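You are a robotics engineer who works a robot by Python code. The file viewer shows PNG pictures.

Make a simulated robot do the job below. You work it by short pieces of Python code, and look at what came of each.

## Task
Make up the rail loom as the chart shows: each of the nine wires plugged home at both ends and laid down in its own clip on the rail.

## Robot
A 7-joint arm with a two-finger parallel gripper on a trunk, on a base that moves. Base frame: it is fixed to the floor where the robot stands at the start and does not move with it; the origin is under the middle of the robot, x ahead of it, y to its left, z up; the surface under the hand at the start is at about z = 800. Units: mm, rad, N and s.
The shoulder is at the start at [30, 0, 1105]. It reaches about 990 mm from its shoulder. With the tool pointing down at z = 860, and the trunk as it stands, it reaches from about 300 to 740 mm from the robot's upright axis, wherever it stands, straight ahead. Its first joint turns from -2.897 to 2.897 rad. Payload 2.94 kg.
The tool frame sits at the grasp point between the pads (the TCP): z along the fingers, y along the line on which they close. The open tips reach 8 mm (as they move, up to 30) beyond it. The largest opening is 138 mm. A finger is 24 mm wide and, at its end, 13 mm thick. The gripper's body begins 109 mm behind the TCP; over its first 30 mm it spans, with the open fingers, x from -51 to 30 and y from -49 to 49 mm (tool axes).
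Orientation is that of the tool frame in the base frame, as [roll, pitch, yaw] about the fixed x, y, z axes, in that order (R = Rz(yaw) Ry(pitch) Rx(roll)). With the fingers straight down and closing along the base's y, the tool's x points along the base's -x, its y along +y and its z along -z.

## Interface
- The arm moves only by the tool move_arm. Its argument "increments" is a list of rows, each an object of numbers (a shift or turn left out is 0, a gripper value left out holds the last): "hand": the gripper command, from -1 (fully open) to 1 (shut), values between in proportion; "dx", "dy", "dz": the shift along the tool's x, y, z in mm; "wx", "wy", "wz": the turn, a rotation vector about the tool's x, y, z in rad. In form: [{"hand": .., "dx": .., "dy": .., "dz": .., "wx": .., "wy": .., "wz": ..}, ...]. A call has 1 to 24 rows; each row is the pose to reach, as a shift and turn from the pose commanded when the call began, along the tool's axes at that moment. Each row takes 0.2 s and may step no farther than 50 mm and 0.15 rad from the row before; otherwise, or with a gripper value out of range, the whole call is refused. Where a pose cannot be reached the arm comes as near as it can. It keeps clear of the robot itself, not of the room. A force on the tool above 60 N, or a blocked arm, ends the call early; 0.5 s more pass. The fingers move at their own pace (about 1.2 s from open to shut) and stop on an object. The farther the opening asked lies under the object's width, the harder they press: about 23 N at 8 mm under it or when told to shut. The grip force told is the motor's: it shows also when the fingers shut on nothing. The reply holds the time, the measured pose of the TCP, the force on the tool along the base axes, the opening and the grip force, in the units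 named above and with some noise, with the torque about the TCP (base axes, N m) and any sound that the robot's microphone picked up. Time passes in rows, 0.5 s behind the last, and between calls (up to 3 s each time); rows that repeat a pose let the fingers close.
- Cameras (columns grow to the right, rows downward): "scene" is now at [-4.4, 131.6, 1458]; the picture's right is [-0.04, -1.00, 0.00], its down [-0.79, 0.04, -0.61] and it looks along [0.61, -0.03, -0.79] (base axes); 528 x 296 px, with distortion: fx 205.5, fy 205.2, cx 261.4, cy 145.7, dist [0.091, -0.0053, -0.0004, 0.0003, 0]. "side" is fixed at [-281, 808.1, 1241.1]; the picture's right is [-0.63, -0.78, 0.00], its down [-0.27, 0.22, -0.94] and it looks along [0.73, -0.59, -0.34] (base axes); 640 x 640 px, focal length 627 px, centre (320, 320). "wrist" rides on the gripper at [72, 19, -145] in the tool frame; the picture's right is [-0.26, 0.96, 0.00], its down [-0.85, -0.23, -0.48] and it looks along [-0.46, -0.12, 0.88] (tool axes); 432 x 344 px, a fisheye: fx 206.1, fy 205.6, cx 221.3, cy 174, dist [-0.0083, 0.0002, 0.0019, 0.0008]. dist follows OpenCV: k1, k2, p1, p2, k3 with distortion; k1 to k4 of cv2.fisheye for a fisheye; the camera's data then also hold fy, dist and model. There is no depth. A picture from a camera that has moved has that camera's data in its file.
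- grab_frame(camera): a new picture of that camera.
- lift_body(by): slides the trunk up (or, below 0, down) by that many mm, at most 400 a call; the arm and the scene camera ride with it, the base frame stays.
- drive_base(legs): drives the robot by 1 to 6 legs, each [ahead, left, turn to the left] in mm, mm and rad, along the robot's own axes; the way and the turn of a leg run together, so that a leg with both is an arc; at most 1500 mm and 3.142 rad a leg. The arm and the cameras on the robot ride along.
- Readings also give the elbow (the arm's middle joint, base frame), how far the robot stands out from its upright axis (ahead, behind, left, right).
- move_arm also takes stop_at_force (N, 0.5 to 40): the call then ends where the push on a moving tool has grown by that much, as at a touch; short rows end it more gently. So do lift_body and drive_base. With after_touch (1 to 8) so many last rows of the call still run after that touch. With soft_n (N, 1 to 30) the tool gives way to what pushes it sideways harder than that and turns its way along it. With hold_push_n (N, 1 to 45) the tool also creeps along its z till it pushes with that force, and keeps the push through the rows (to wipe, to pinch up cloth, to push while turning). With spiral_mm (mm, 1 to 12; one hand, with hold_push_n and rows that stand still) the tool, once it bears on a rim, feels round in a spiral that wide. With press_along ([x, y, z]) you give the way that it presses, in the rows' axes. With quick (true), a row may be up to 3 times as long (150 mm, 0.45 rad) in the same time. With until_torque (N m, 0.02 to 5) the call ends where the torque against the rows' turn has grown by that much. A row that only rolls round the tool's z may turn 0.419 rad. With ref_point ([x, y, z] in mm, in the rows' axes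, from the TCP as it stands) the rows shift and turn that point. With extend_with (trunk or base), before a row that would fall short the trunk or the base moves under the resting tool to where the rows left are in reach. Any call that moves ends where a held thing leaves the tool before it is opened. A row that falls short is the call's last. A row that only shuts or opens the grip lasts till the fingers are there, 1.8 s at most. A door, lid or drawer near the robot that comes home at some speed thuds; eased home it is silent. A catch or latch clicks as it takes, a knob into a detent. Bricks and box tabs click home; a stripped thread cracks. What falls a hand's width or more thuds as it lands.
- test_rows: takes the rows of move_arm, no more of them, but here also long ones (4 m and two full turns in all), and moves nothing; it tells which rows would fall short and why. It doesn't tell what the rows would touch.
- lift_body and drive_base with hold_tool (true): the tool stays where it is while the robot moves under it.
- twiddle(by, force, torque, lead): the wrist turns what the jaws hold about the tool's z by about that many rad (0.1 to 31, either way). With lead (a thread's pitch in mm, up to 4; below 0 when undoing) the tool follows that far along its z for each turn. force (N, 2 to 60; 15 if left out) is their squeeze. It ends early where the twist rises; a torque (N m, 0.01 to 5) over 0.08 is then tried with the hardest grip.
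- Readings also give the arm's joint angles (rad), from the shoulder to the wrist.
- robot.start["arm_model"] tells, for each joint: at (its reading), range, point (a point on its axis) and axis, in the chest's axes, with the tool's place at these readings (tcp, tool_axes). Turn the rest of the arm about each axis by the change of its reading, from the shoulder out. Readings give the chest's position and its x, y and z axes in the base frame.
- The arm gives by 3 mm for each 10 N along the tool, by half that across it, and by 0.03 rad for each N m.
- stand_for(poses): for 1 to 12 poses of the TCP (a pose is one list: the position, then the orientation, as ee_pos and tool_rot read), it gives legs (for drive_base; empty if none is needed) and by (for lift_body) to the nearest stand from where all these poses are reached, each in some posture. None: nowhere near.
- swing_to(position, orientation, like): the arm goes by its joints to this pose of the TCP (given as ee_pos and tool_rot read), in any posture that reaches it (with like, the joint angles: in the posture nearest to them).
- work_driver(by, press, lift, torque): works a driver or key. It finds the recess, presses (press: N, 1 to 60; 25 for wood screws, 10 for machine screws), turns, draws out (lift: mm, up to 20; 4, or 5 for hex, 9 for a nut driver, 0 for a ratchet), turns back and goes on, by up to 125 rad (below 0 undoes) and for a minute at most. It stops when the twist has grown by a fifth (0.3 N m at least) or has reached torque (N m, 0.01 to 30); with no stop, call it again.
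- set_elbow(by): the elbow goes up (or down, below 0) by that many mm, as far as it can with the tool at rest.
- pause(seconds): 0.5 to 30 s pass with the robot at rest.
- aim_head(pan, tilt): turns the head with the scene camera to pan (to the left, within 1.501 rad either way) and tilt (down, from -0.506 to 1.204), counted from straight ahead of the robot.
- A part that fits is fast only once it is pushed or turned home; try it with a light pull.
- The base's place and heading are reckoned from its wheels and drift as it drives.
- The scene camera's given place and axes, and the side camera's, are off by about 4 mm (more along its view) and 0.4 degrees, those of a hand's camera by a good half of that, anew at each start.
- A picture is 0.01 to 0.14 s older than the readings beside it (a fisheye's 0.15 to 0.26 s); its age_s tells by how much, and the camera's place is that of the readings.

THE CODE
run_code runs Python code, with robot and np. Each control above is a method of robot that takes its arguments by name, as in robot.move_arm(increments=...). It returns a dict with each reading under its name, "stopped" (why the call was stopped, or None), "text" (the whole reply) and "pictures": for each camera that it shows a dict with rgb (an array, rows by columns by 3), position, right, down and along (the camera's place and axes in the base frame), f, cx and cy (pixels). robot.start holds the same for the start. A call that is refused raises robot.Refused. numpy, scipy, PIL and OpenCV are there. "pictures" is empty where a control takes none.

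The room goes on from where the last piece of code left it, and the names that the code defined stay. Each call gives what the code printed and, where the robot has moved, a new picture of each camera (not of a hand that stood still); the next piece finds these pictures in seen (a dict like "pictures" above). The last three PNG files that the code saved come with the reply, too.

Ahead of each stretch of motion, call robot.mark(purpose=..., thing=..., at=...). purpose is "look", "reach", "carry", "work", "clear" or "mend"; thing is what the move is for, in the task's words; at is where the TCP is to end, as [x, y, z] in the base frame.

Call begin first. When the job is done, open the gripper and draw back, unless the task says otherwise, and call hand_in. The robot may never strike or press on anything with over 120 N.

Request:
begin()

```text
The code runs in /workdir/runs/start0.
clock: 0.0
ee_pos: [308.2, 302.5, 1125.0]
tool_rot: [-3.141, 0.0, 3.142]
ft_force: [0.1, 0.2, 0.0]
wrist_torque: [-0.01, 0.0, 0.04]
width: 137.9
finger_force: 0.1
joint angles: [-0.52, 0.093, 0.33, 1.761, -0.031, 1.295, 0.859]
elbow: [80.8, 42.1, 1459.9]
trunk travel left (down, up): [-325.0, 129.0]
robot x, y, heading: [2.5, 1.6, 0.003]
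stands out: [359.0, 283.0, 396.0, 283.0]
chest position: [-0.7, -1.3, 1105.1]
chest axes: [[1.0, 0.0, 0.0], [0.0, 1.0, 0.0], [0.0, 0.0, 1.0]]
head pan, tilt: [-0.045, 0.911]
at 0 s; pictures: scene, wrist, side
```

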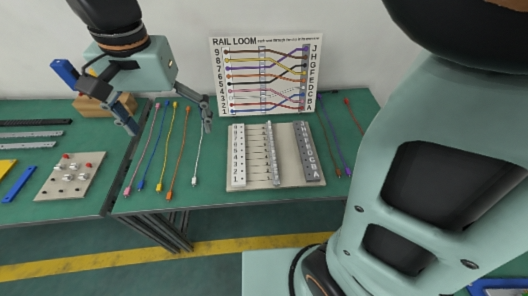

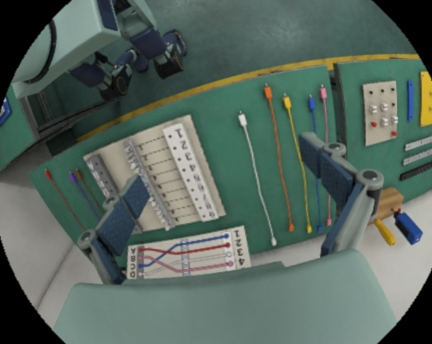

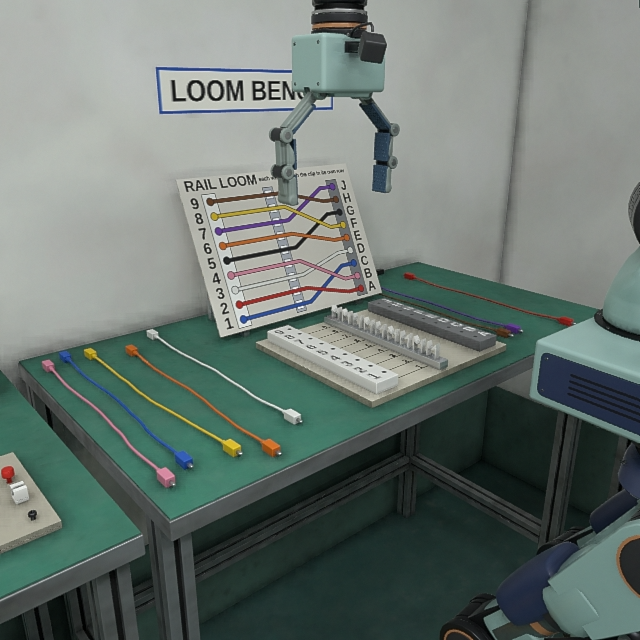

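```python
import cv2, os, json
from PIL import Image
print(os.getcwd())
s=robot.start
for k,v in s.items():
    if k!='pictures': print(k, v)
for c,p in s['pictures'].items():
    print(c,{k:v for k,v in p.items() if k!='rgb'}, p['rgb'].shape)
print([m for m in dir(robot) if not m.startswith('_')])
def crop(p,x0,y0,x1,y1,sc,name):
    im=p['rgb'] if isinstance(p,dict) else p
    c=im[y0:y1,x0:x1]
    c=cv2.resize(c,None,fx=sc,fy=sc,interpolation=cv2.INTER_CUBIC)
    Image.fromarray(c).save(name)
P=s['pictures']
crop(P['side'],165,150,405,350,5,'a.png')
crop(P['side'],240,250,600,420,4,'b.png')
crop(P['scene'],100,20,400,220,4,'c.png')
```

```text
/workdir/runs/start0
stopped None
text clock: 0.0
ee_pos: [308.2, 302.5, 1125.0]
tool_rot: [-3.141, 0.0, 3.142]
ft_force: [0.1, 0.2, 0.0]
wrist_torque: [-0.01, 0.0, 0.04]
width: 137.9
finger_force: 0.1
joint angles: [-0.52, 0.093, 0.33, 1.761, -0.031, 1.295, 0.859]
elbow: [80.8, 42.1, 1459.9]
trunk travel left (down, up): [-325.0, 129.0]
robot x, y, heading: [2.5, 1.6, 0.003]
stands out: [359.0, 283.0, 396.0, 283.0]
chest position: [-0.7, -1.3, 1105.1]
chest axes: [[1.0, 0.0, 0.0], [0.0, 1.0, 0.0], [0.0, 0.0, 1.0]]
head pan, tilt: [-0.045, 0.911]
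clock 0.0
ee_pos [308.2, 302.5, 1125.0]
tool_rot [-3.141, 0.0, 3.142]
ft_force [0.1, 0.2, 0.0]
wrist_torque [-0.01, 0.0, 0.04]
width 137.9
finger_force 0.1
joint angles [-0.52, 0.093, 0.33, 1.761, -0.031, 1.295, 0.859]
elbow [80.8, 42.1, 1459.9]
trunk travel left (down, up) [-325.0, 129.0]
robot x, y, heading [2.5, 1.6, 0.003]
stands out [359.0, 283.0, 396.0, 283.0]
chest position [-0.7, -1.3, 1105.1]
chest axes [[1.0, 0.0, 0.0], [0.0, 1.0, 0.0], [0.0, 0.0, 1.0]]
head pan, tilt [-0.045, 0.911]
arm_model {'at': [-0.52011, 0.09198, 0.33057, 1.76034, -0.03124, 1.29451, 0.858], 'range': [[-2.86234, 2.86234], [-1.46608, 2.05949], [-2.56563, 2.56563], [0.03491, 2.56563], [-2.86234, 2.86234], [-2.00713, 2.00713], [-3.00197, 3.00197]], 'point': [[30.0, 0.0, -140.0], [30.0, 0.0, 0.0], [38.6, 4.9, 107.5], [81.1, 42.1, 355.5], [158.5, 129.9, 357.8], [308.3, 303.1, 292.9], [308.3, 303.1, 222.9]], 'axis': [[0.0, 0.0, -1.0], [-0.497, 0.8678, 0.0], [0.0797, 0.0456, 0.9958], [-0.7505, 0.6602, 0.0298], [0.6293, 0.7277, -0.2729], [-0.7565, 0.654, -0.0003], [0.0001, -0.0002, -1.0]], 'slides': [False, False, False, False, False, False, False], 'tcp': [308.3, 303.1, 20.9], 'tool_axes': [[-1.0, 0.0001, -0.0001], [0.0001, 1.0, -0.0002], [0.0001, -0.0002, -1.0]]}
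scene {'position': array([  -4.4,  131.6, 1458. ]), 'right': array([-0.0448, -0.999 ,  0.    ]), 'down': array([-0.7896,  0.0354, -0.6126]), 'along': array([ 0.612 , -0.0274, -0.7904]), 'f': 205.5, 'cx': 261.4, 'cy': 145.7, 'fy': 205.2, 'dist': array([ 0.091 , -0.0053, -0.0004,  0.0003,  0.    ]), 'model': 'radial', 'age_s': 0.021} (296, 528, 3)
wrist {'position': array([ 236.4,  322.6, 1271.2]), 'right': array([ 2.603e-01,  9.655e-01, -5.000e-04]), 'down': array([ 0.8499, -0.2288,  0.4747]), 'along': array([ 0.4582, -0.1239, -0.8801]), 'f': 206.1, 'cx': 221.3, 'cy': 174.0, 'fy': 205.6, 'dist': array([-0.0083,  0.0002,  0.0019,  0.0008]), 'model': 'fisheye', 'age_s': 0.179} (344, 432, 3)
side {'position': array([-281. ,  808.1, 1241.1]), 'right': array([-0.6287, -0.7777,  0.    ]), 'down': array([-0.2683,  0.2169, -0.9386]), 'along': array([ 0.7299, -0.5901, -0.345 ]), 'f': 626.8, 'cx': 320.0, 'cy': 320.0, 'age_s': 0.081} (640, 640, 3)
['Refused', 'start']
at 0 s; pictures: a.png, b.png, c.png
```

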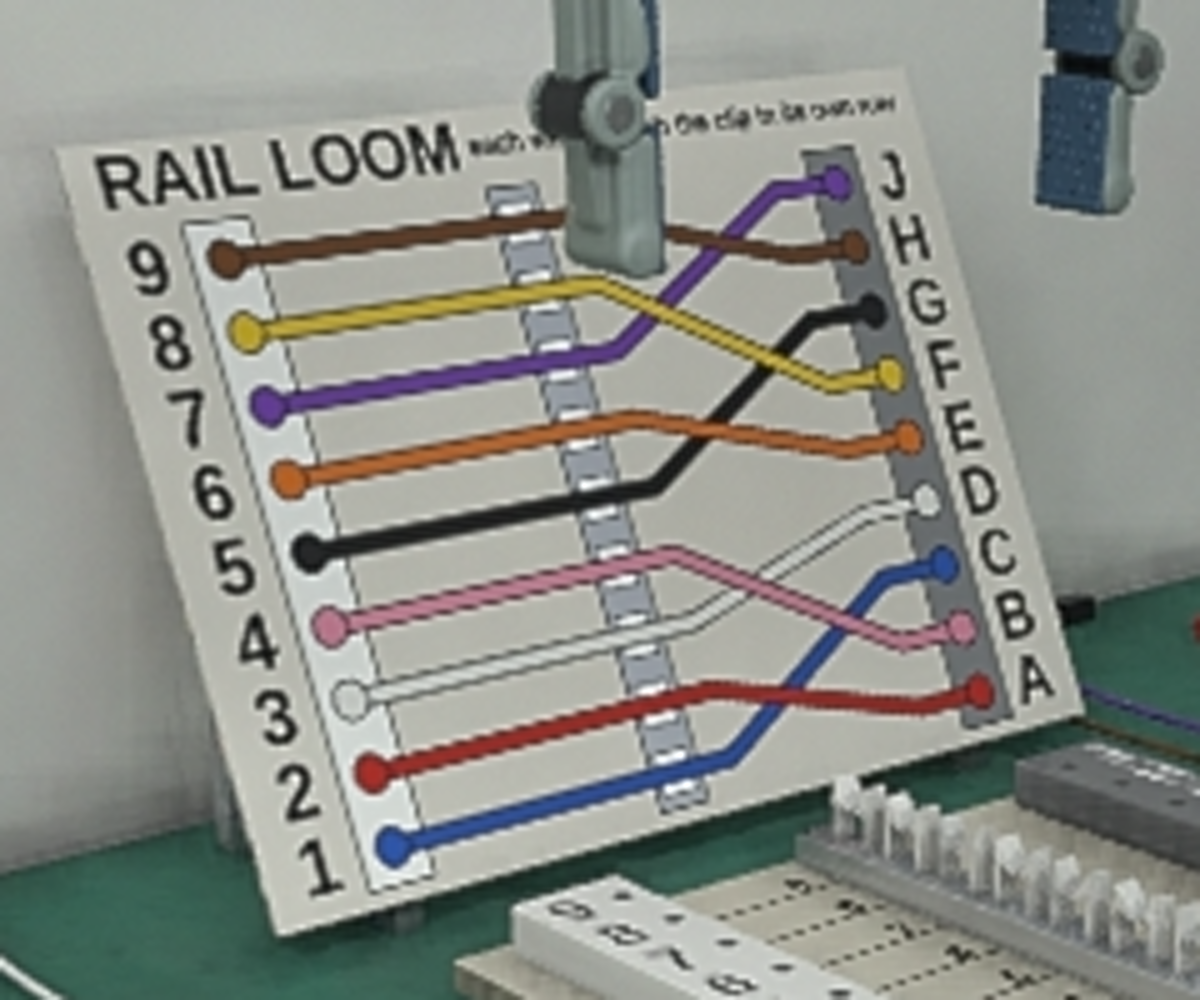

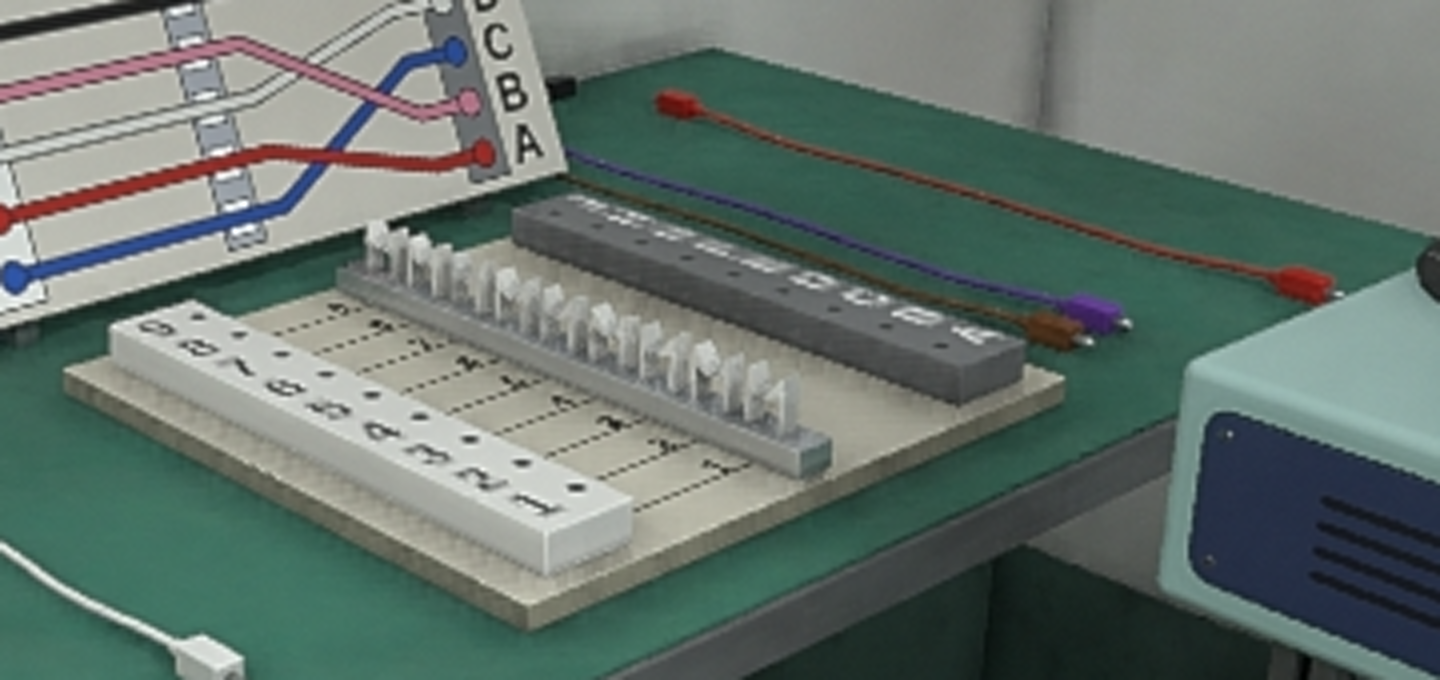

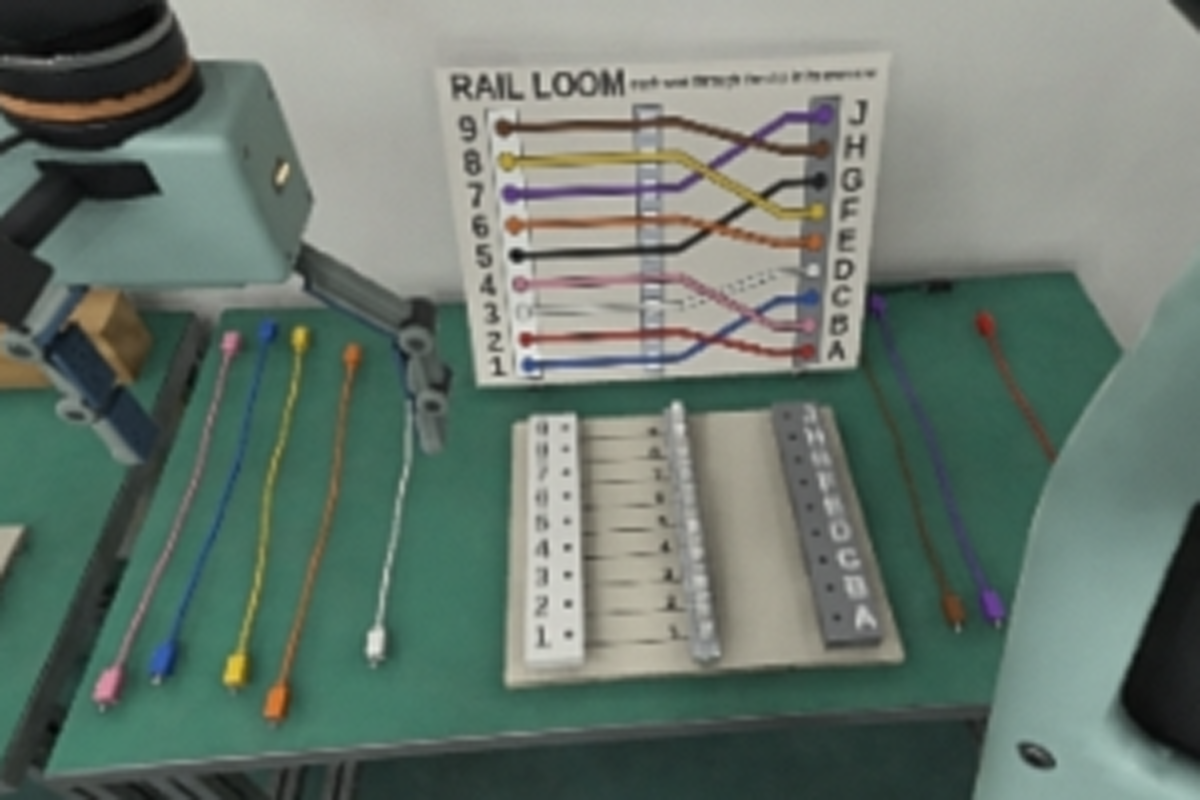

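```python
r=robot.grab_frame(camera='side')
print(r.keys()); print(r['text'])
def grab(cam,n=6):
    acc=None
    for i in range(n):
        r=robot.grab_frame(camera=cam)
        p=r['pictures'][cam]
        acc=p['rgb'].astype(float) if acc is None else acc+p['rgb']
    q=dict(p); q['f32']=acc/n; q['rgb']=np.clip(acc/n+0.5,0,255).astype(np.uint8)
    q['read']={k:v for k,v in r.items() if k not in('pictures','text')}
    return q
S0=grab('side',8); C0=grab('scene',8); W0=grab('wrist',8)
print(W0['read'])
crop(C0,290,70,400,200,9,'a.png')
crop(W0,20,100,260,300,6,'b.png')
crop(W0,220,70,360,260,6,'c.png')
```

```text
dict_keys(['stopped', 'text', 'taken', 'pictures'])
taken
{'stopped': None, 'taken': ''}
at 0 s; pictures: a.png, b.png, c.png
```

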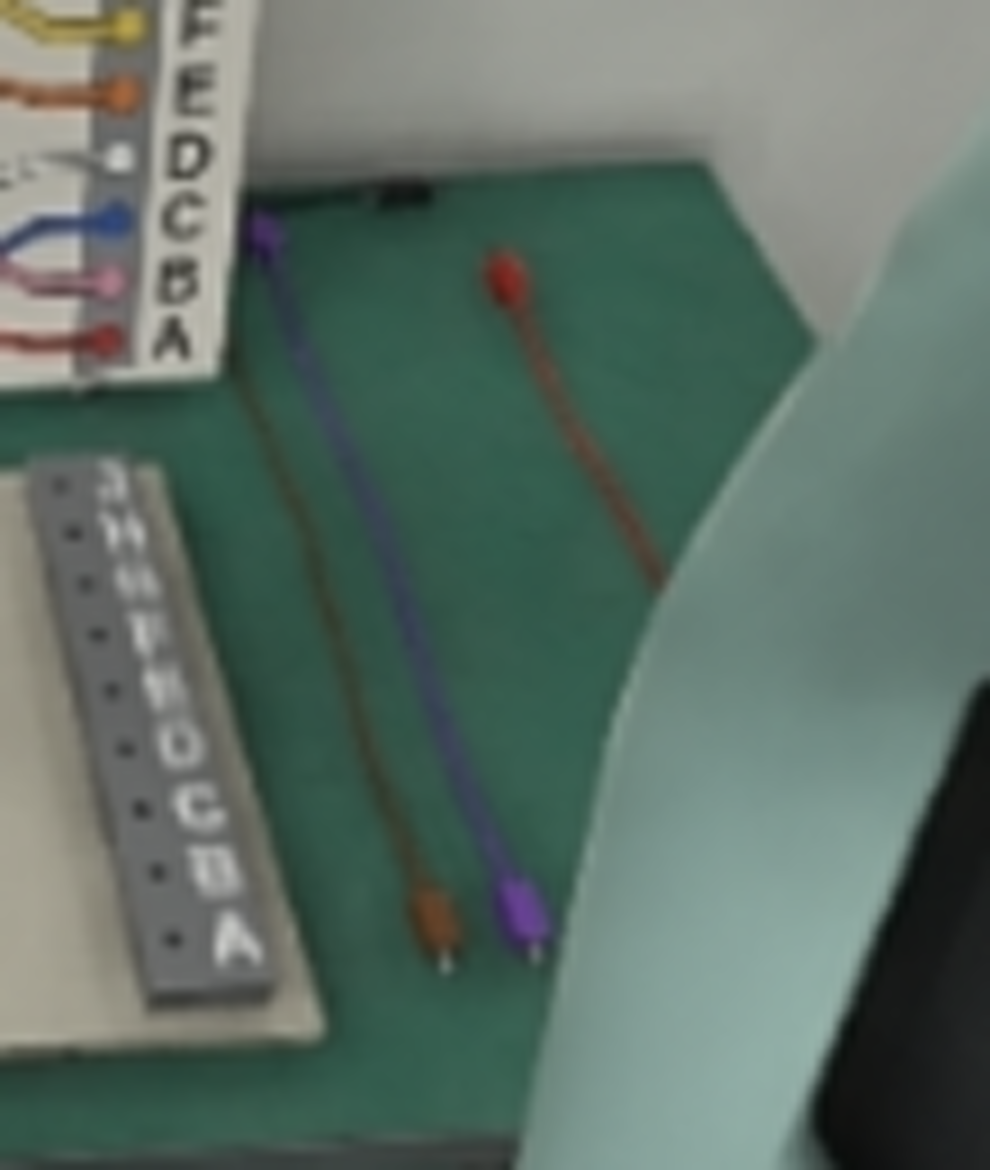

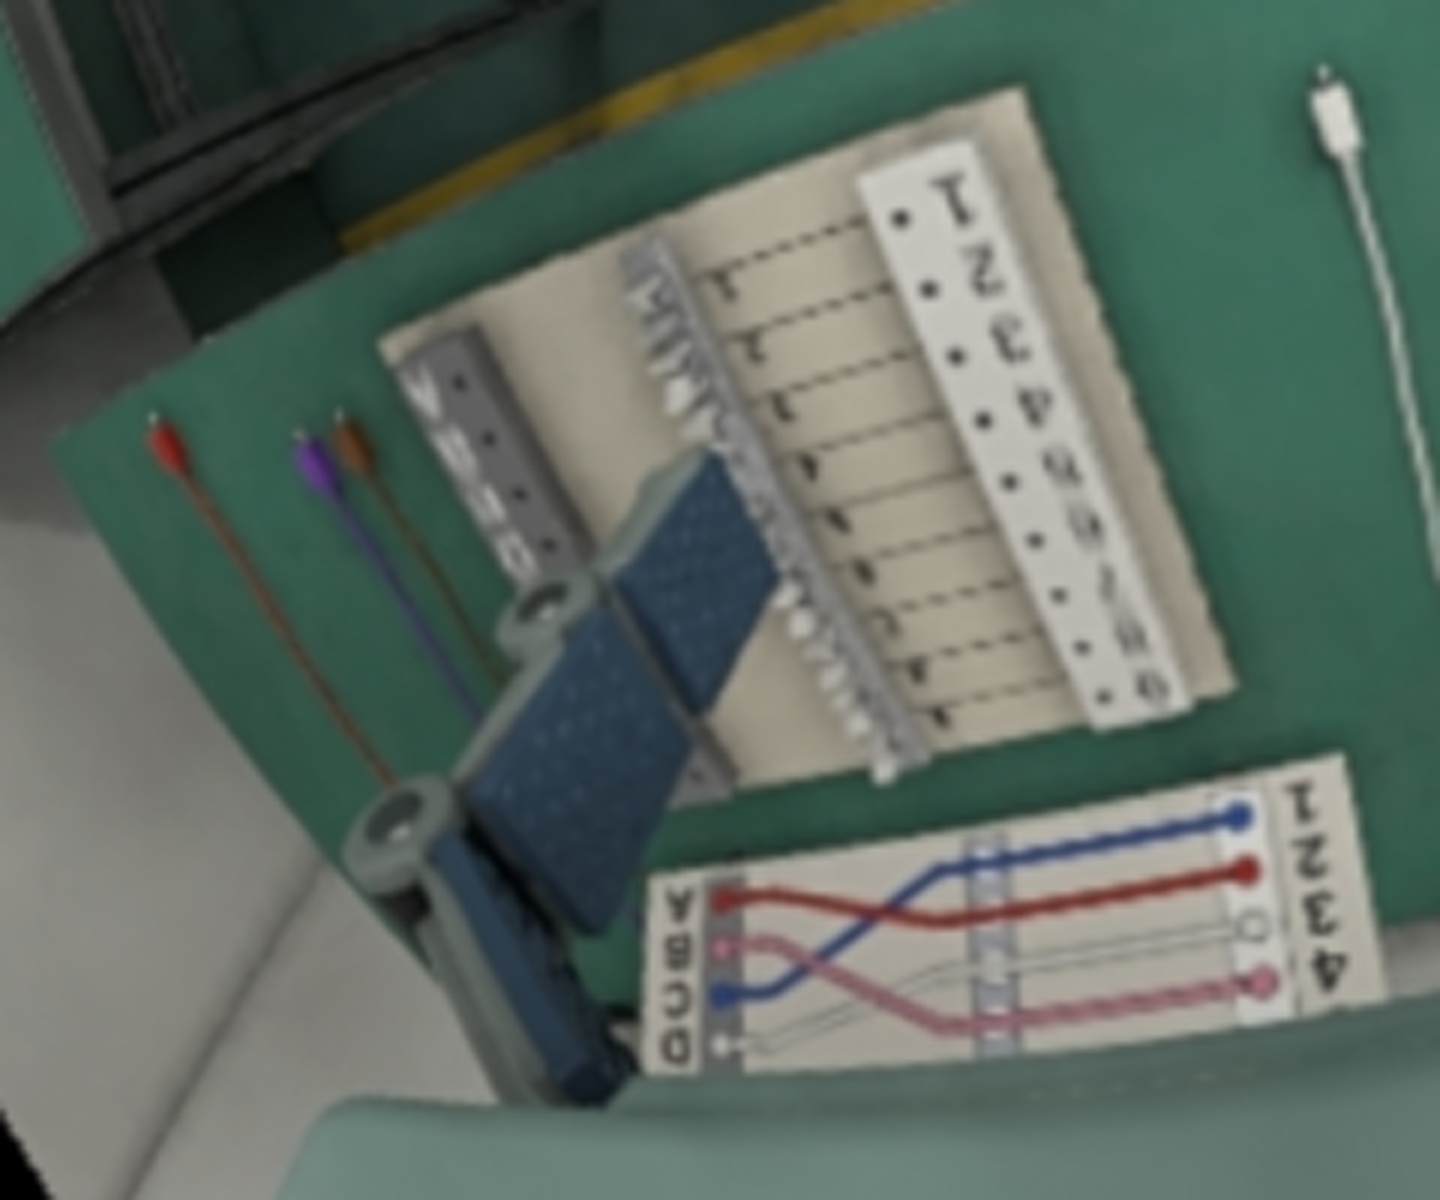

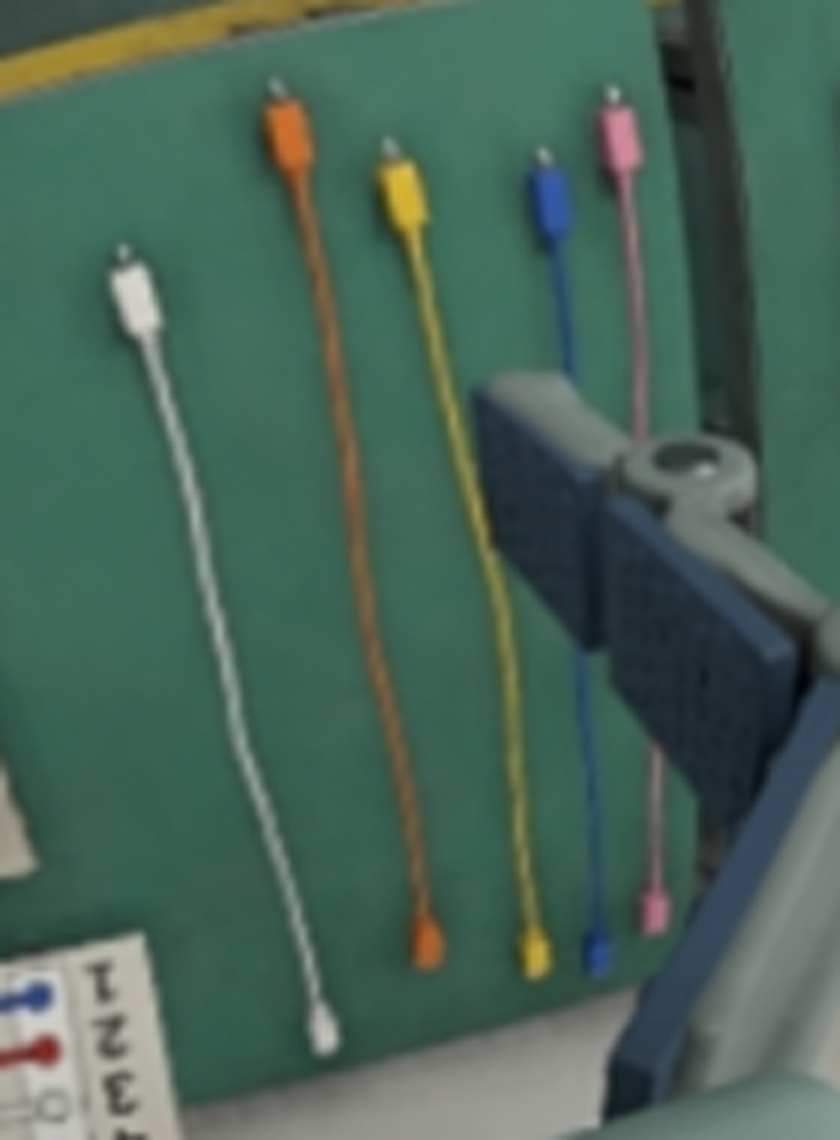

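```python
from scipy.spatial.transform import Rotation as Rot
from scipy.optimize import least_squares
np.set_printoptions(precision=2,suppress=True,linewidth=160)
def camR(p):
    M=np.array([p['right'],p['down'],p['along']],float)
    U,_,Vt=np.linalg.svd(M); return U@Vt
def proj(p,X):
    X=np.atleast_2d(np.array(X,float))
    c=(X-p['position'])@camR(p).T
    fx=p['f']; fy=p.get('fy',fx); m=p.get('model')
    if m=='fisheye':
        r=np.hypot(c[:,0],c[:,1]); th=np.arctan2(r,c[:,2]); k=p['dist']
        td=th*(1+k[0]*th**2+k[1]*th**4+k[2]*th**6+k[3]*th**8)
        x=c[:,0]/np.maximum(r,1e-9)*td; y=c[:,1]/np.maximum(r,1e-9)*td
    else:
        x=c[:,0]/c[:,2]; y=c[:,1]/c[:,2]
        if m=='radial':
            k1,k2,p1,p2,k3=p['dist']; r2=x*x+y*y; f=1+k1*r2+k2*r2**2+k3*r2**3
            x,y=x*f+2*p1*x*y+p2*(r2+2*x*x), y*f+p1*(r2+2*y*y)+2*p2*x*y
    return np.stack([fx*x+p['cx'],fy*y+p['cy']],1)
def ray(p,uv):
    uv=np.atleast_2d(np.array(uv,float))
    fx=p['f']; fy=p.get('fy',fx); m=p.get('model')
    x=(uv[:,0]-p['cx'])/fx; y=(uv[:,1]-p['cy'])/fy
    if m=='fisheye':
        td=np.hypot(x,y); th=td.copy(); k=p['dist']
        for i in range(20): th=td/(1+k[0]*th**2+k[1]*th**4+k[2]*th**6+k[3]*th**8)
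        s=np.sin(th)/np.maximum(td,1e-9); d=np.stack([x*s,y*s,np.cos(th)],1)
    else:
        if m=='radial':
            k1,k2,p1,p2,k3=p['dist']; x0,y0=x.copy(),y.copy()
            for i in range(30):
                r2=x*x+y*y; f=1+k1*r2+k2*r2**2+k3*r2**3
                x,y=(x0-2*p1*x*y-p2*(r2+2*x*x))/f,(y0-p1*(r2+2*y*y)-2*p2*x*y)/f
        d=np.stack([x,y,np.ones_like(x)],1); d/=np.linalg.norm(d,axis=1)[:,None]
    return d@camR(p)
def onz(p,uv,z):
    d=ray(p,uv); t=(z-p['position'][2])/d[:,2]
    return np.squeeze(p['position']+d*t[:,None])
def tri(obs):
    A=np.zeros((3,3)); b=np.zeros(3)
    for p,uv in obs:
        d=ray(p,uv)[0]; M=np.eye(3)-np.outer(d,d); A+=M; b+=M@p['position']
    X=np.linalg.solve(A,b)
    f=lambda X: np.concatenate([proj(p,X)[0]-uv for p,uv in obs])
    X=least_squares(f,X).x
    return X,f(X)
def ortho(p,x0,x1,y0,y1,z,sc,name=None,grid=20):
    # top view: rows = -x (x1 on top), cols = -y (y1 on left)
    xs=x1-(np.arange(int((x1-x0)*sc))+.5)/sc; ys=y1-(np.arange(int((y1-y0)*sc))+.5)/sc
    YY,XX=np.meshgrid(ys,xs)
    uv=proj(p,np.stack([XX.ravel(),YY.ravel(),np.full(XX.size,z)],1)).reshape(XX.shape+(2,)).astype(np.float32)
    im=cv2.remap(p['rgb'],uv[...,0],uv[...,1],cv2.INTER_CUBIC)
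    if grid:
        for x in range(int(np.ceil(x0/grid))*grid,int(x1),grid):
            r=int((x1-x)*sc); cv2.line(im,(0,r),(8,r),(255,255,0),1); cv2.putText(im,str(x),(10,r+4),0,0.4,(255,255,0),1)
        for y in range(int(np.ceil(y0/grid))*grid,int(y1),grid):
            c=int((y1-y)*sc); cv2.line(im,(c,0),(c,8),(255,255,0),1); cv2.putText(im,str(y),(c-12,20),0,0.4,(255,255,0),1)
    if name: Image.fromarray(im).save(name)
    return im
def U(x,y,x0,y0,sc): return np.array([x0+(x+.5)/sc-.5,y0+(y+.5)/sc-.5])
obs={'s1':[(S0,U(577,487,240,250,4)),(C0,U(568,634,100,20,4)),(W0,U(901,217,20,100,6))],
's9':[(S0,U(197,316,240,250,4)),(C0,U(565,427,100,20,4)),(W0,U(1104,696,20,100,6))],
'A':[(S0,U(941,345,240,250,4)),(C0,U(173,938,290,70,9)),(W0,U(459,383,20,100,6))],
'J':[(S0,U(555,213,240,250,4)),(C0,U(60,485,290,70,9)),(W0,U(697,775,20,100,6))],
'boardFL':[(S0,U(527,604,240,250,4)),(C0,U(505,680,100,20,4)),(W0,U(1022,88,20,100,6))],
'boardFR':[(S0,U(1064,378,240,250,4)),(C0,U(325,1030,290,70,9)),(W0,U(380,343,20,100,6))],
'chartBL':[(S0,U(276,937,165,150,5)),(C0,U(478,387,100,20,4)),(W0,U(1341,755,20,100,6))],
'chartBR':[(S0,U(1085,714,165,150,5)),(C0,U(858,368,100,20,4)),(W0,U(650,876,20,100,6))],
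'chartTL':[(S0,U(55,147,165,150,5)),(C0,U(436,66,100,20,4))],
'chartTR':[(S0,U(905,67,165,150,5)),(C0,U(892,52,100,20,4))],
'blk':[(S0,U(562,89,240,250,4)),(C0,U(403,193,290,70,9))],
'redfar':[(S0,U(678,103,240,250,4)),(C0,U(505,278,290,70,9))],
'rednear':[(S0,U(1305,285,240,250,4)),(W0,U(168,447,20,100,6))],
'purnear':[(S0,U(1091,314,240,250,4)),(C0,U(522,910,290,70,9)),(W0,U(316,465,20,100,6))],
'brnnear':[(S0,U(1055,331,240,250,4)),(C0,U(436,920,290,70,9)),(W0,U(353,447,20,100,6))],
'whtnear':[(S0,np.array([292,415.5])),(C0,U(376,644,100,20,4)),(W0,U(135,300,220,70,6))],
'pnknear':[(S0,np.array([165,477])),(C0,U(109,685,100,20,4)),(W0,U(619,140,220,70,6))],
'pnkfar':[(S0,np.array([48,366])),(C0,U(231,343,100,20,4)),(W0,U(654,912,220,70,6))],
}
for k,o in obs.items(): print(k,*tri(o))
ortho(S0,300,850,-450,600,808,1.4,'a.png',50)
ortho(W0,300,850,-450,600,808,1.4,'b.png',50)
ortho(C0,300,850,-450,600,808,1.4,'c.png',50);
```

```text
s1 [339.73 178.7  834.69] [ 0.59 -0.43  1.44  0.34  1.89 -0.05]
s9 [578.38 184.64 835.22] [ 0.51 -0.26  1.32  0.71  1.72  0.23]
A [346.01 -50.02 834.81] [ 0.17 -0.55  0.79  0.54  1.35 -0.14]
J [582.36 -42.56 835.77] [ 0.14 -0.47  0.79  1.    1.1   0.13]
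boardFL [309.34 233.33 814.32] [ 0.44 -0.32  1.26  0.51  1.59  0.09]
boardFR [ 318.39 -105.02  813.3 ] [ 0.24 -0.33  0.41  0.01  1.02 -0.2 ]
chartBL [660.41 281.15 817.34] [ 0.47 -0.09  1.57  0.46  1.86  0.2 ]
chartBR [ 668.78 -136.72  817.67] [ 0.16 -0.36  0.56  0.8   0.95  0.15]
chartTL [ 785.29  284.98 1090.31] [-0.64 -0.99  0.99  1.79]
chartTR [ 796.93 -134.88 1089.16] [-0.61 -0.69  0.75  1.26]
blk [ 807.67 -264.18  812.38] [-0.67 -0.52  0.81  1.43]
redfar [ 739.6  -298.08  811.91] [-0.49 -0.35  0.56  0.99]
rednear [ 324.37 -314.75  807.23] [ 0.32 -0.24  0.82  0.03]
purnear [ 367.57 -196.3   807.93] [ 0.14 -0.54  0.44  0.86  1.27  0.17]
brnnear [ 364.31 -162.21  808.38] [-0.06 -0.52  0.67  0.76  1.1  -0.1 ]
whtnear [353.23 345.22 809.4 ] [ 0.54 -0.15  2.08  0.1   2.19 -0.23]
pnknear [326.66 552.96 810.3 ] [ 0.04 -0.05  2.38  0.31  2.22 -0.76]
pnkfar [743.72 561.68 810.64] [-0.29 -0.49  2.29  1.05  1.5  -0.41]
at 0 s; pictures: a.png, b.png, c.png
```

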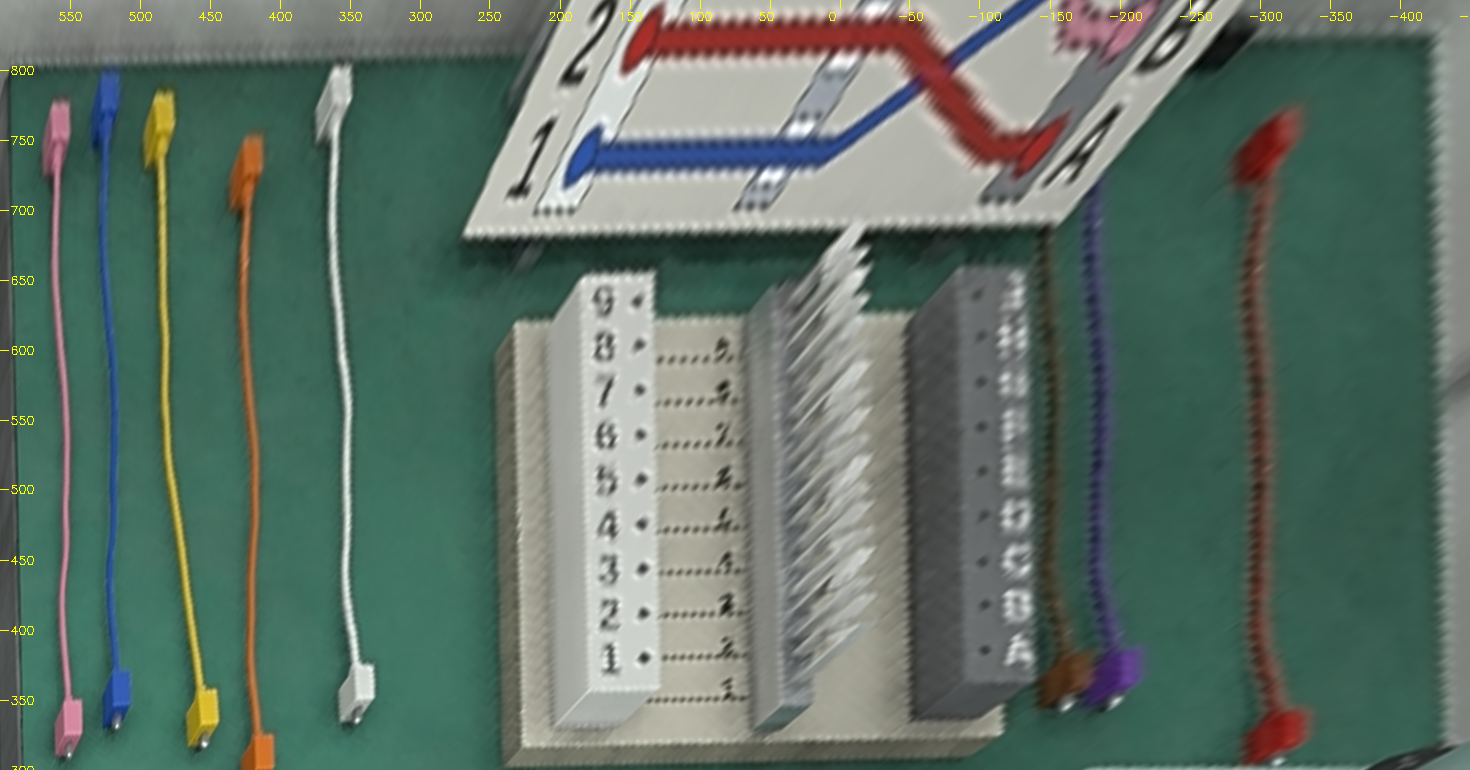

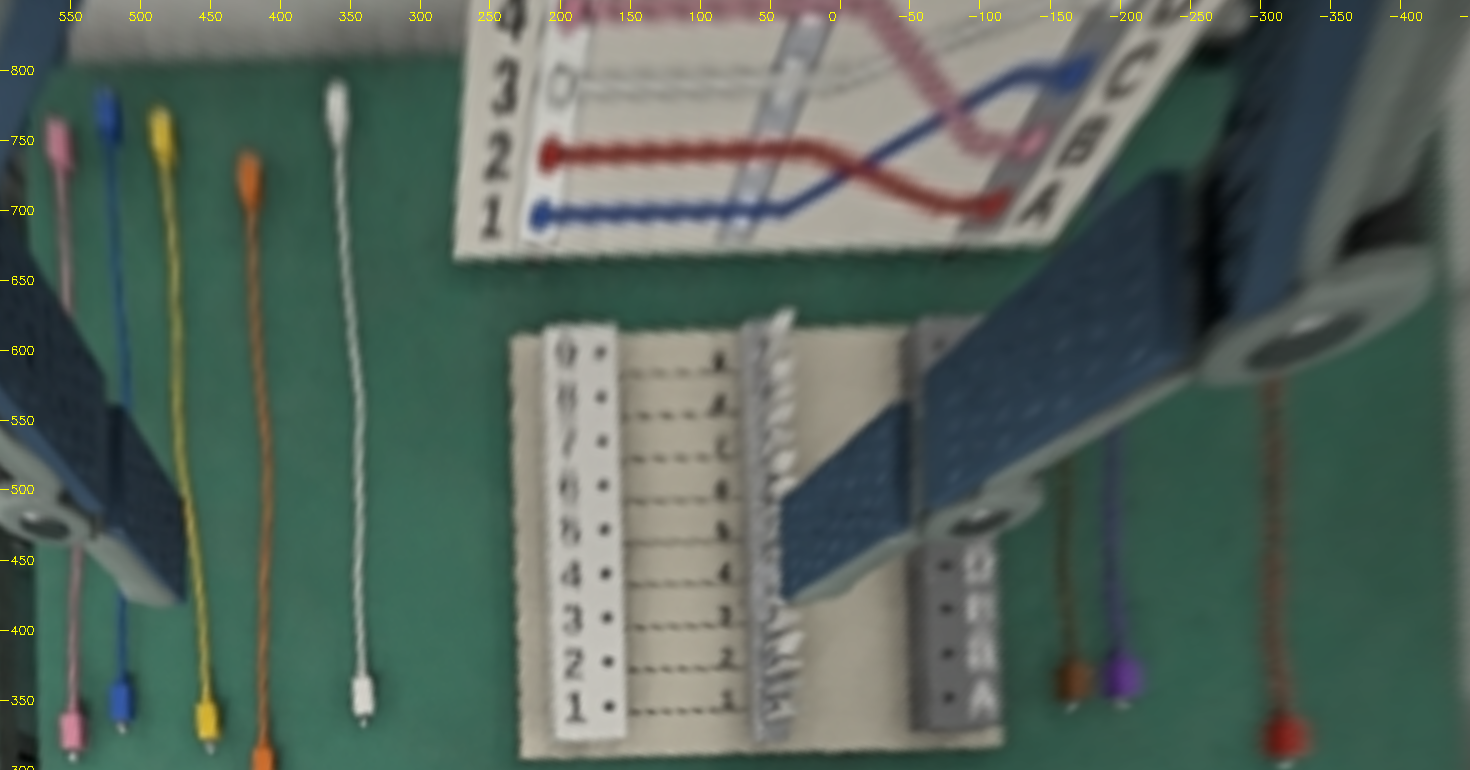

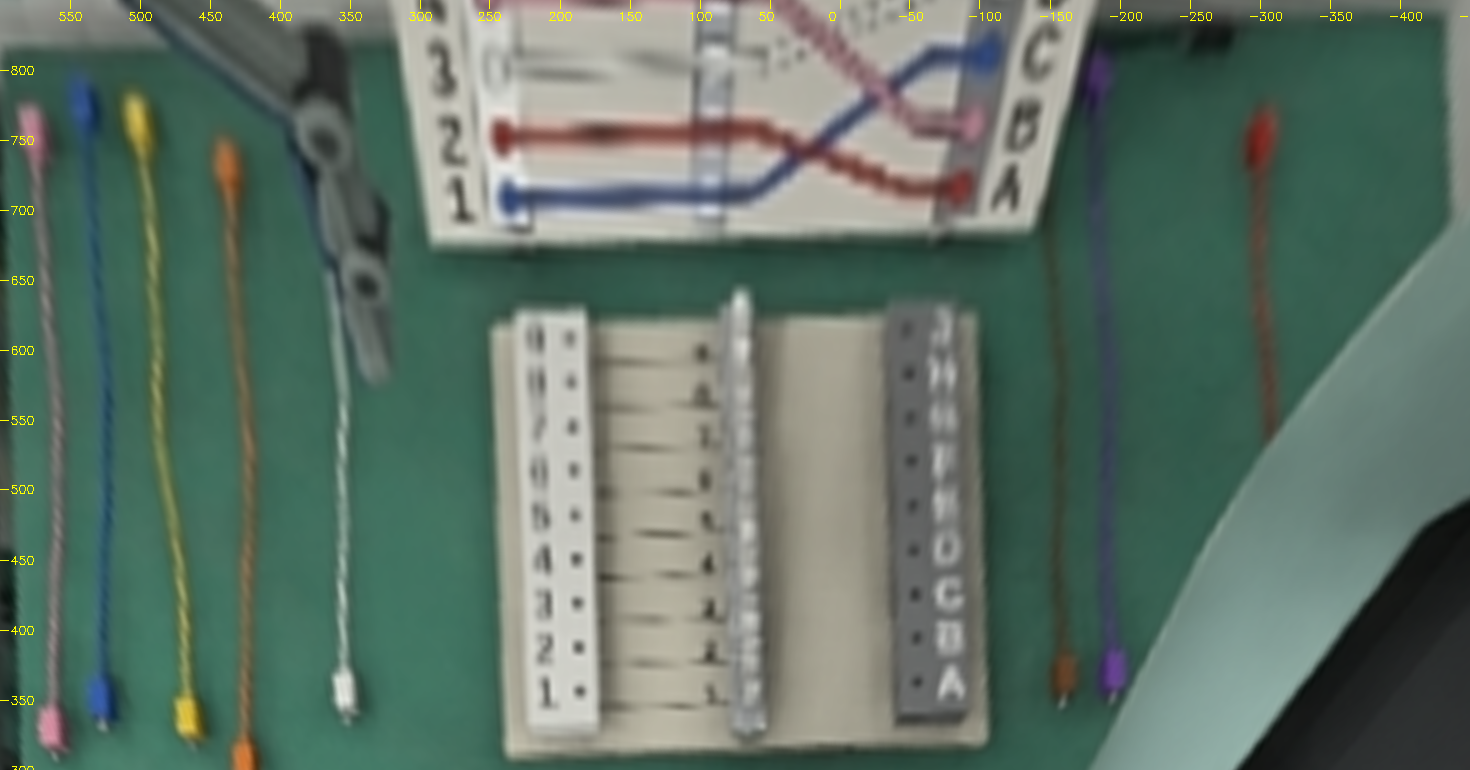

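```python
import time
S0=grab('side',24)
def plane(p,O,ex,ey,u0,u1,v0,v1,sc,key='f32'):
    us=u0+(np.arange(int((u1-u0)*sc))+.5)/sc; vs=v1-(np.arange(int((v1-v0)*sc))+.5)/sc
    UU,VV=np.meshgrid(us,vs)
    X=np.array(O)+UU.reshape(-1,1)*np.array(ex)+VV.reshape(-1,1)*np.array(ey)
    uv=proj(p,X).reshape(UU.shape+(2,)).astype(np.float32)
    return cv2.remap(p[key].astype(np.float32),uv[...,0],uv[...,1],cv2.INTER_LANCZOS4)
ex=np.array([np.cos(0.027),np.sin(0.027),0]); ez=np.array([0,0,1.])
O=np.array([343,64.3,812.])
def stretch(im,lo,hi): return np.clip((im-lo)/(hi-lo)*255,0,255).astype(np.uint8)
im=plane(S0,O,ex,ez,-35,275,-10,60,5)
Image.fromarray(stretch(im,70,215)).save('a.png')
c=cv2.resize(S0['f32'][298:375,322:455].astype(np.float32),None,fx=11,fy=11,interpolation=cv2.INTER_LANCZOS4)
Image.fromarray(stretch(c,70,215)).save('b.png')
c=cv2.resize(S0['f32'][400:495,145:315].astype(np.float32),None,fx=9,fy=9,interpolation=cv2.INTER_LANCZOS4)
Image.fromarray(stretch(c,0,240)).save('c.png')
```

```text
at 0 s; pictures: a.png, b.png, c.png
```

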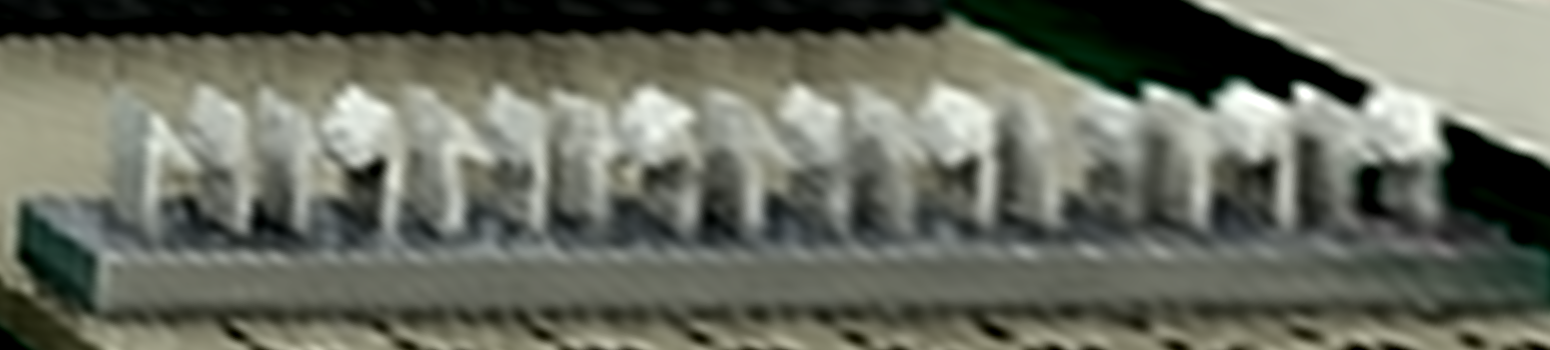

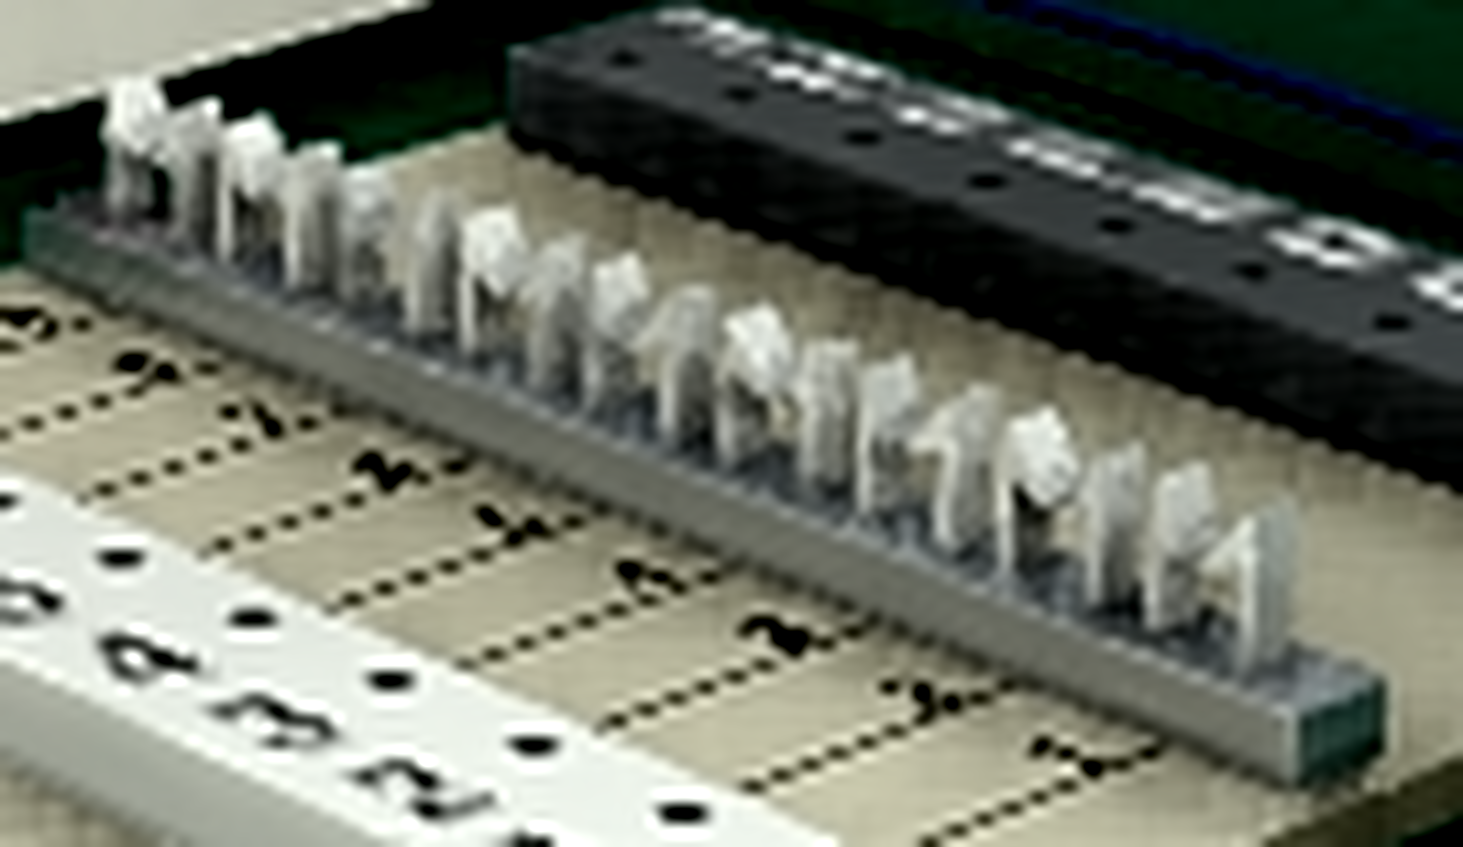

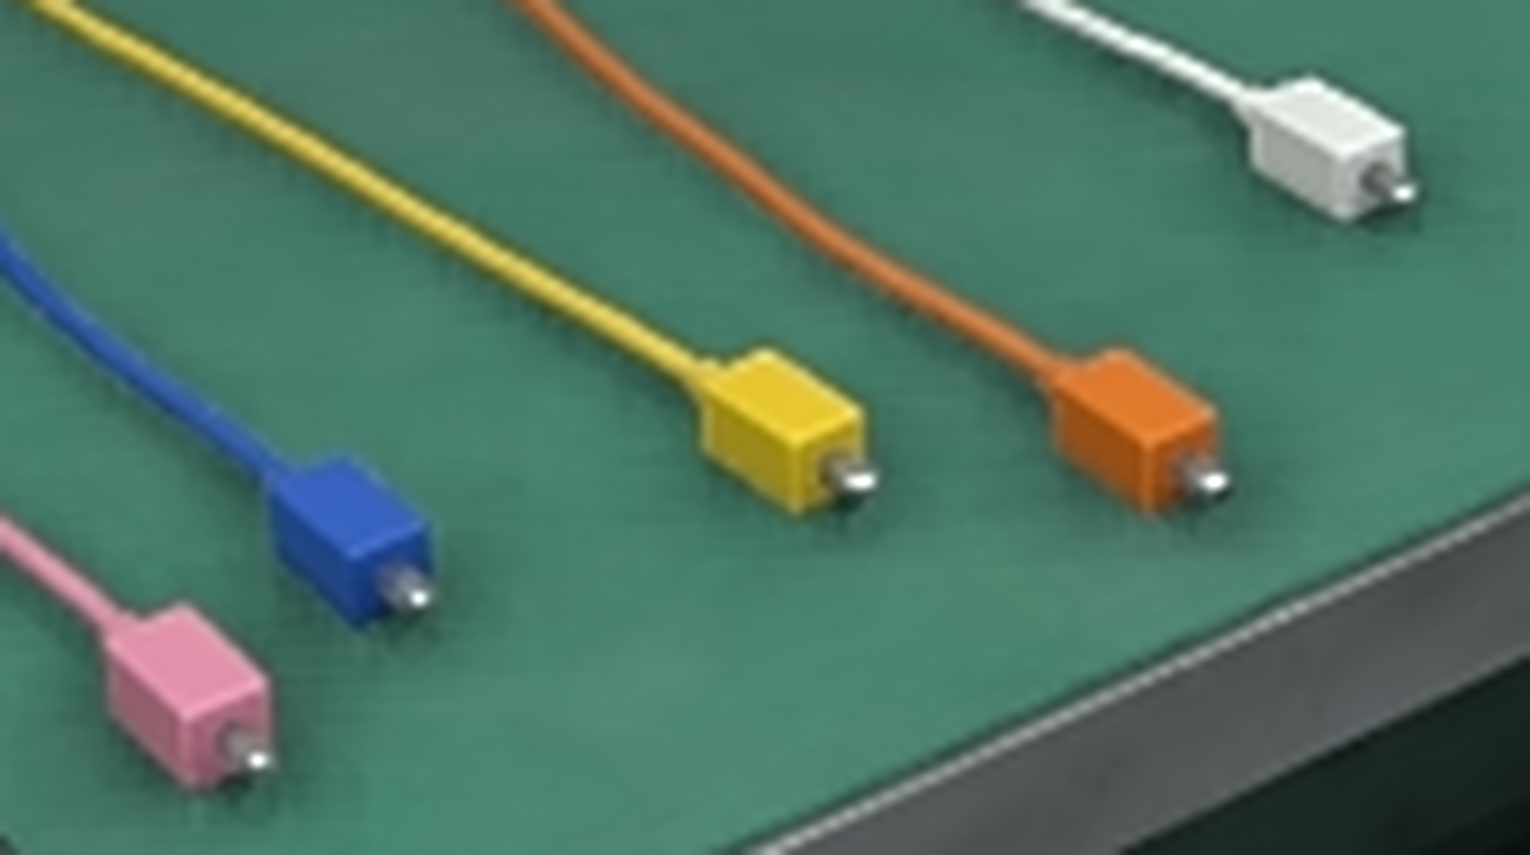

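```python
def box_pts(c,yaw,L,Wd,H):
    a=np.array([np.cos(yaw),np.sin(yaw),0]); l=np.array([-a[1],a[0],0]); u=np.array([0,0,1.])
    return lambda i,j,k: np.array(c)+a*i*L/2+l*j*Wd/2+u*k*H/2
pts={(-1,-1,1):(700,397),(-1,1,1):(765,349),(1,1,1):(863,406),(1,-1,1):(800,441),(1,-1,-1):(800,517),(-1,-1,-1):(703,452)}
def res(v):
    B=box_pts([v[0],v[1],801+v[5]/2],v[2],v[3],v[4],v[5])
    return np.concatenate([proj(S0,B(*k))[0]-U(*uv,145,400,9) for k,uv in pts.items()])
r=least_squares(res,[335,455,np.pi,26,14,14]); print(r.x,r.fun)
print('pin tip',onz(S0,U(866,483,145,400,9),808))
# table corners
for nm,o in {'FL':[(S0,np.array([170,520.])),(C0,np.array([111,213.]))],'BR':[(S0,U(715,48,240,250,4)),(C0,U(705,160,290,70,9))],'BL':[(S0,np.array([18,362.])),(C0,U(222,308,100,20,4))]}.items(): print(nm,*tri(o))
print('FR',onz(W0,U(52,437,20,100,6),800))
print('chest corner',tri([(S0,U(1190,365,240,250,4)),(C0,np.array([243,252.]))]))
AM=s['arm_model']
q0=np.array(AM['at']); AX=np.array(AM['axis']); AX/=np.linalg.norm(AX,axis=1)[:,None]; PT=np.array(AM['point']); RNG=np.array(AM['range'])
TCP0=np.array(AM['tcp']); R0=np.array(AM['tool_axes']).T
def fk(q,full=False):
    R=np.eye(3); t=np.zeros(3); pts=[]; axs=[]
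    for i in range(7):
        pts.append(R@PT[i]+t); axs.append(R@AX[i])
        Ri=Rot.from_rotvec(AX[i]*(q[i]-q0[i])).as_matrix()
        t=R@(PT[i]-Ri@PT[i])+t; R=R@Ri
    if full: return R@TCP0+t,R@R0,np.array(pts),np.array(axs)
    return R@TCP0+t,R@R0
print(fk(np.zeros(7),True))
r=robot.test_rows(increments=[{'dx':0,'dy':-400,'dz':100}]); print(r)
crop(S0,380,150,640,480,4,'a.png')
crop(S0,0,250,260,400,5,'b.png')
```

```text
[338.18 454.51   3.31  21.56  12.74  11.29] [-0.2  -0.86  0.09  0.61  0.27  0.08 -0.25  0.18  0.17 -0.6  -0.07  0.6 ]
pin tip [317.42 453.59 808.  ]
FL [257.05 581.67 805.1 ] [-0.21 -0.17  0.38  0.68]
BR [ 836.39 -436.47  804.06] [-0.58 -0.42  0.64  1.14]
BL [804.77 593.8  806.13] [-0.52 -0.68  1.    1.92]
FR [ 284.83 -448.66  800.  ]
chest corner (array([ 95.75, 168.44, 958.65]), array([ 0.68,  0.26, -0.65, -1.08]))
(array([ 29.97,   0.06, 981.97]), array([[ 1.,  0., -0.],
       [-0.,  1.,  0.],
       [ 0., -0.,  1.]]), array([[  30.  ,    0.  , -140.  ],
       [  30.  ,    0.  ,    0.  ],
       [  29.98,   -0.02,  107.95],
       [  64.21,    0.03,  359.99],
       [  30.04,   -0.02,  471.96],
       [  29.97,   -0.04,  709.97],
       [  29.96,   -0.01,  779.97]]), array([[ 0.,  0., -1.],
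       [-0.,  1.,  0.],
       [-0., -0.,  1.],
       [ 0.,  1.,  0.],
       [-0.,  0.,  1.],
       [ 0.,  1., -0.],
       [-0.,  0.,  1.]]))
{'stopped': None, 'text': 'every row is in reach', 'every row is in reach': '', 'pictures': {}}
at 0 s; pictures: scene, wrist, side, a.png, b.png
```

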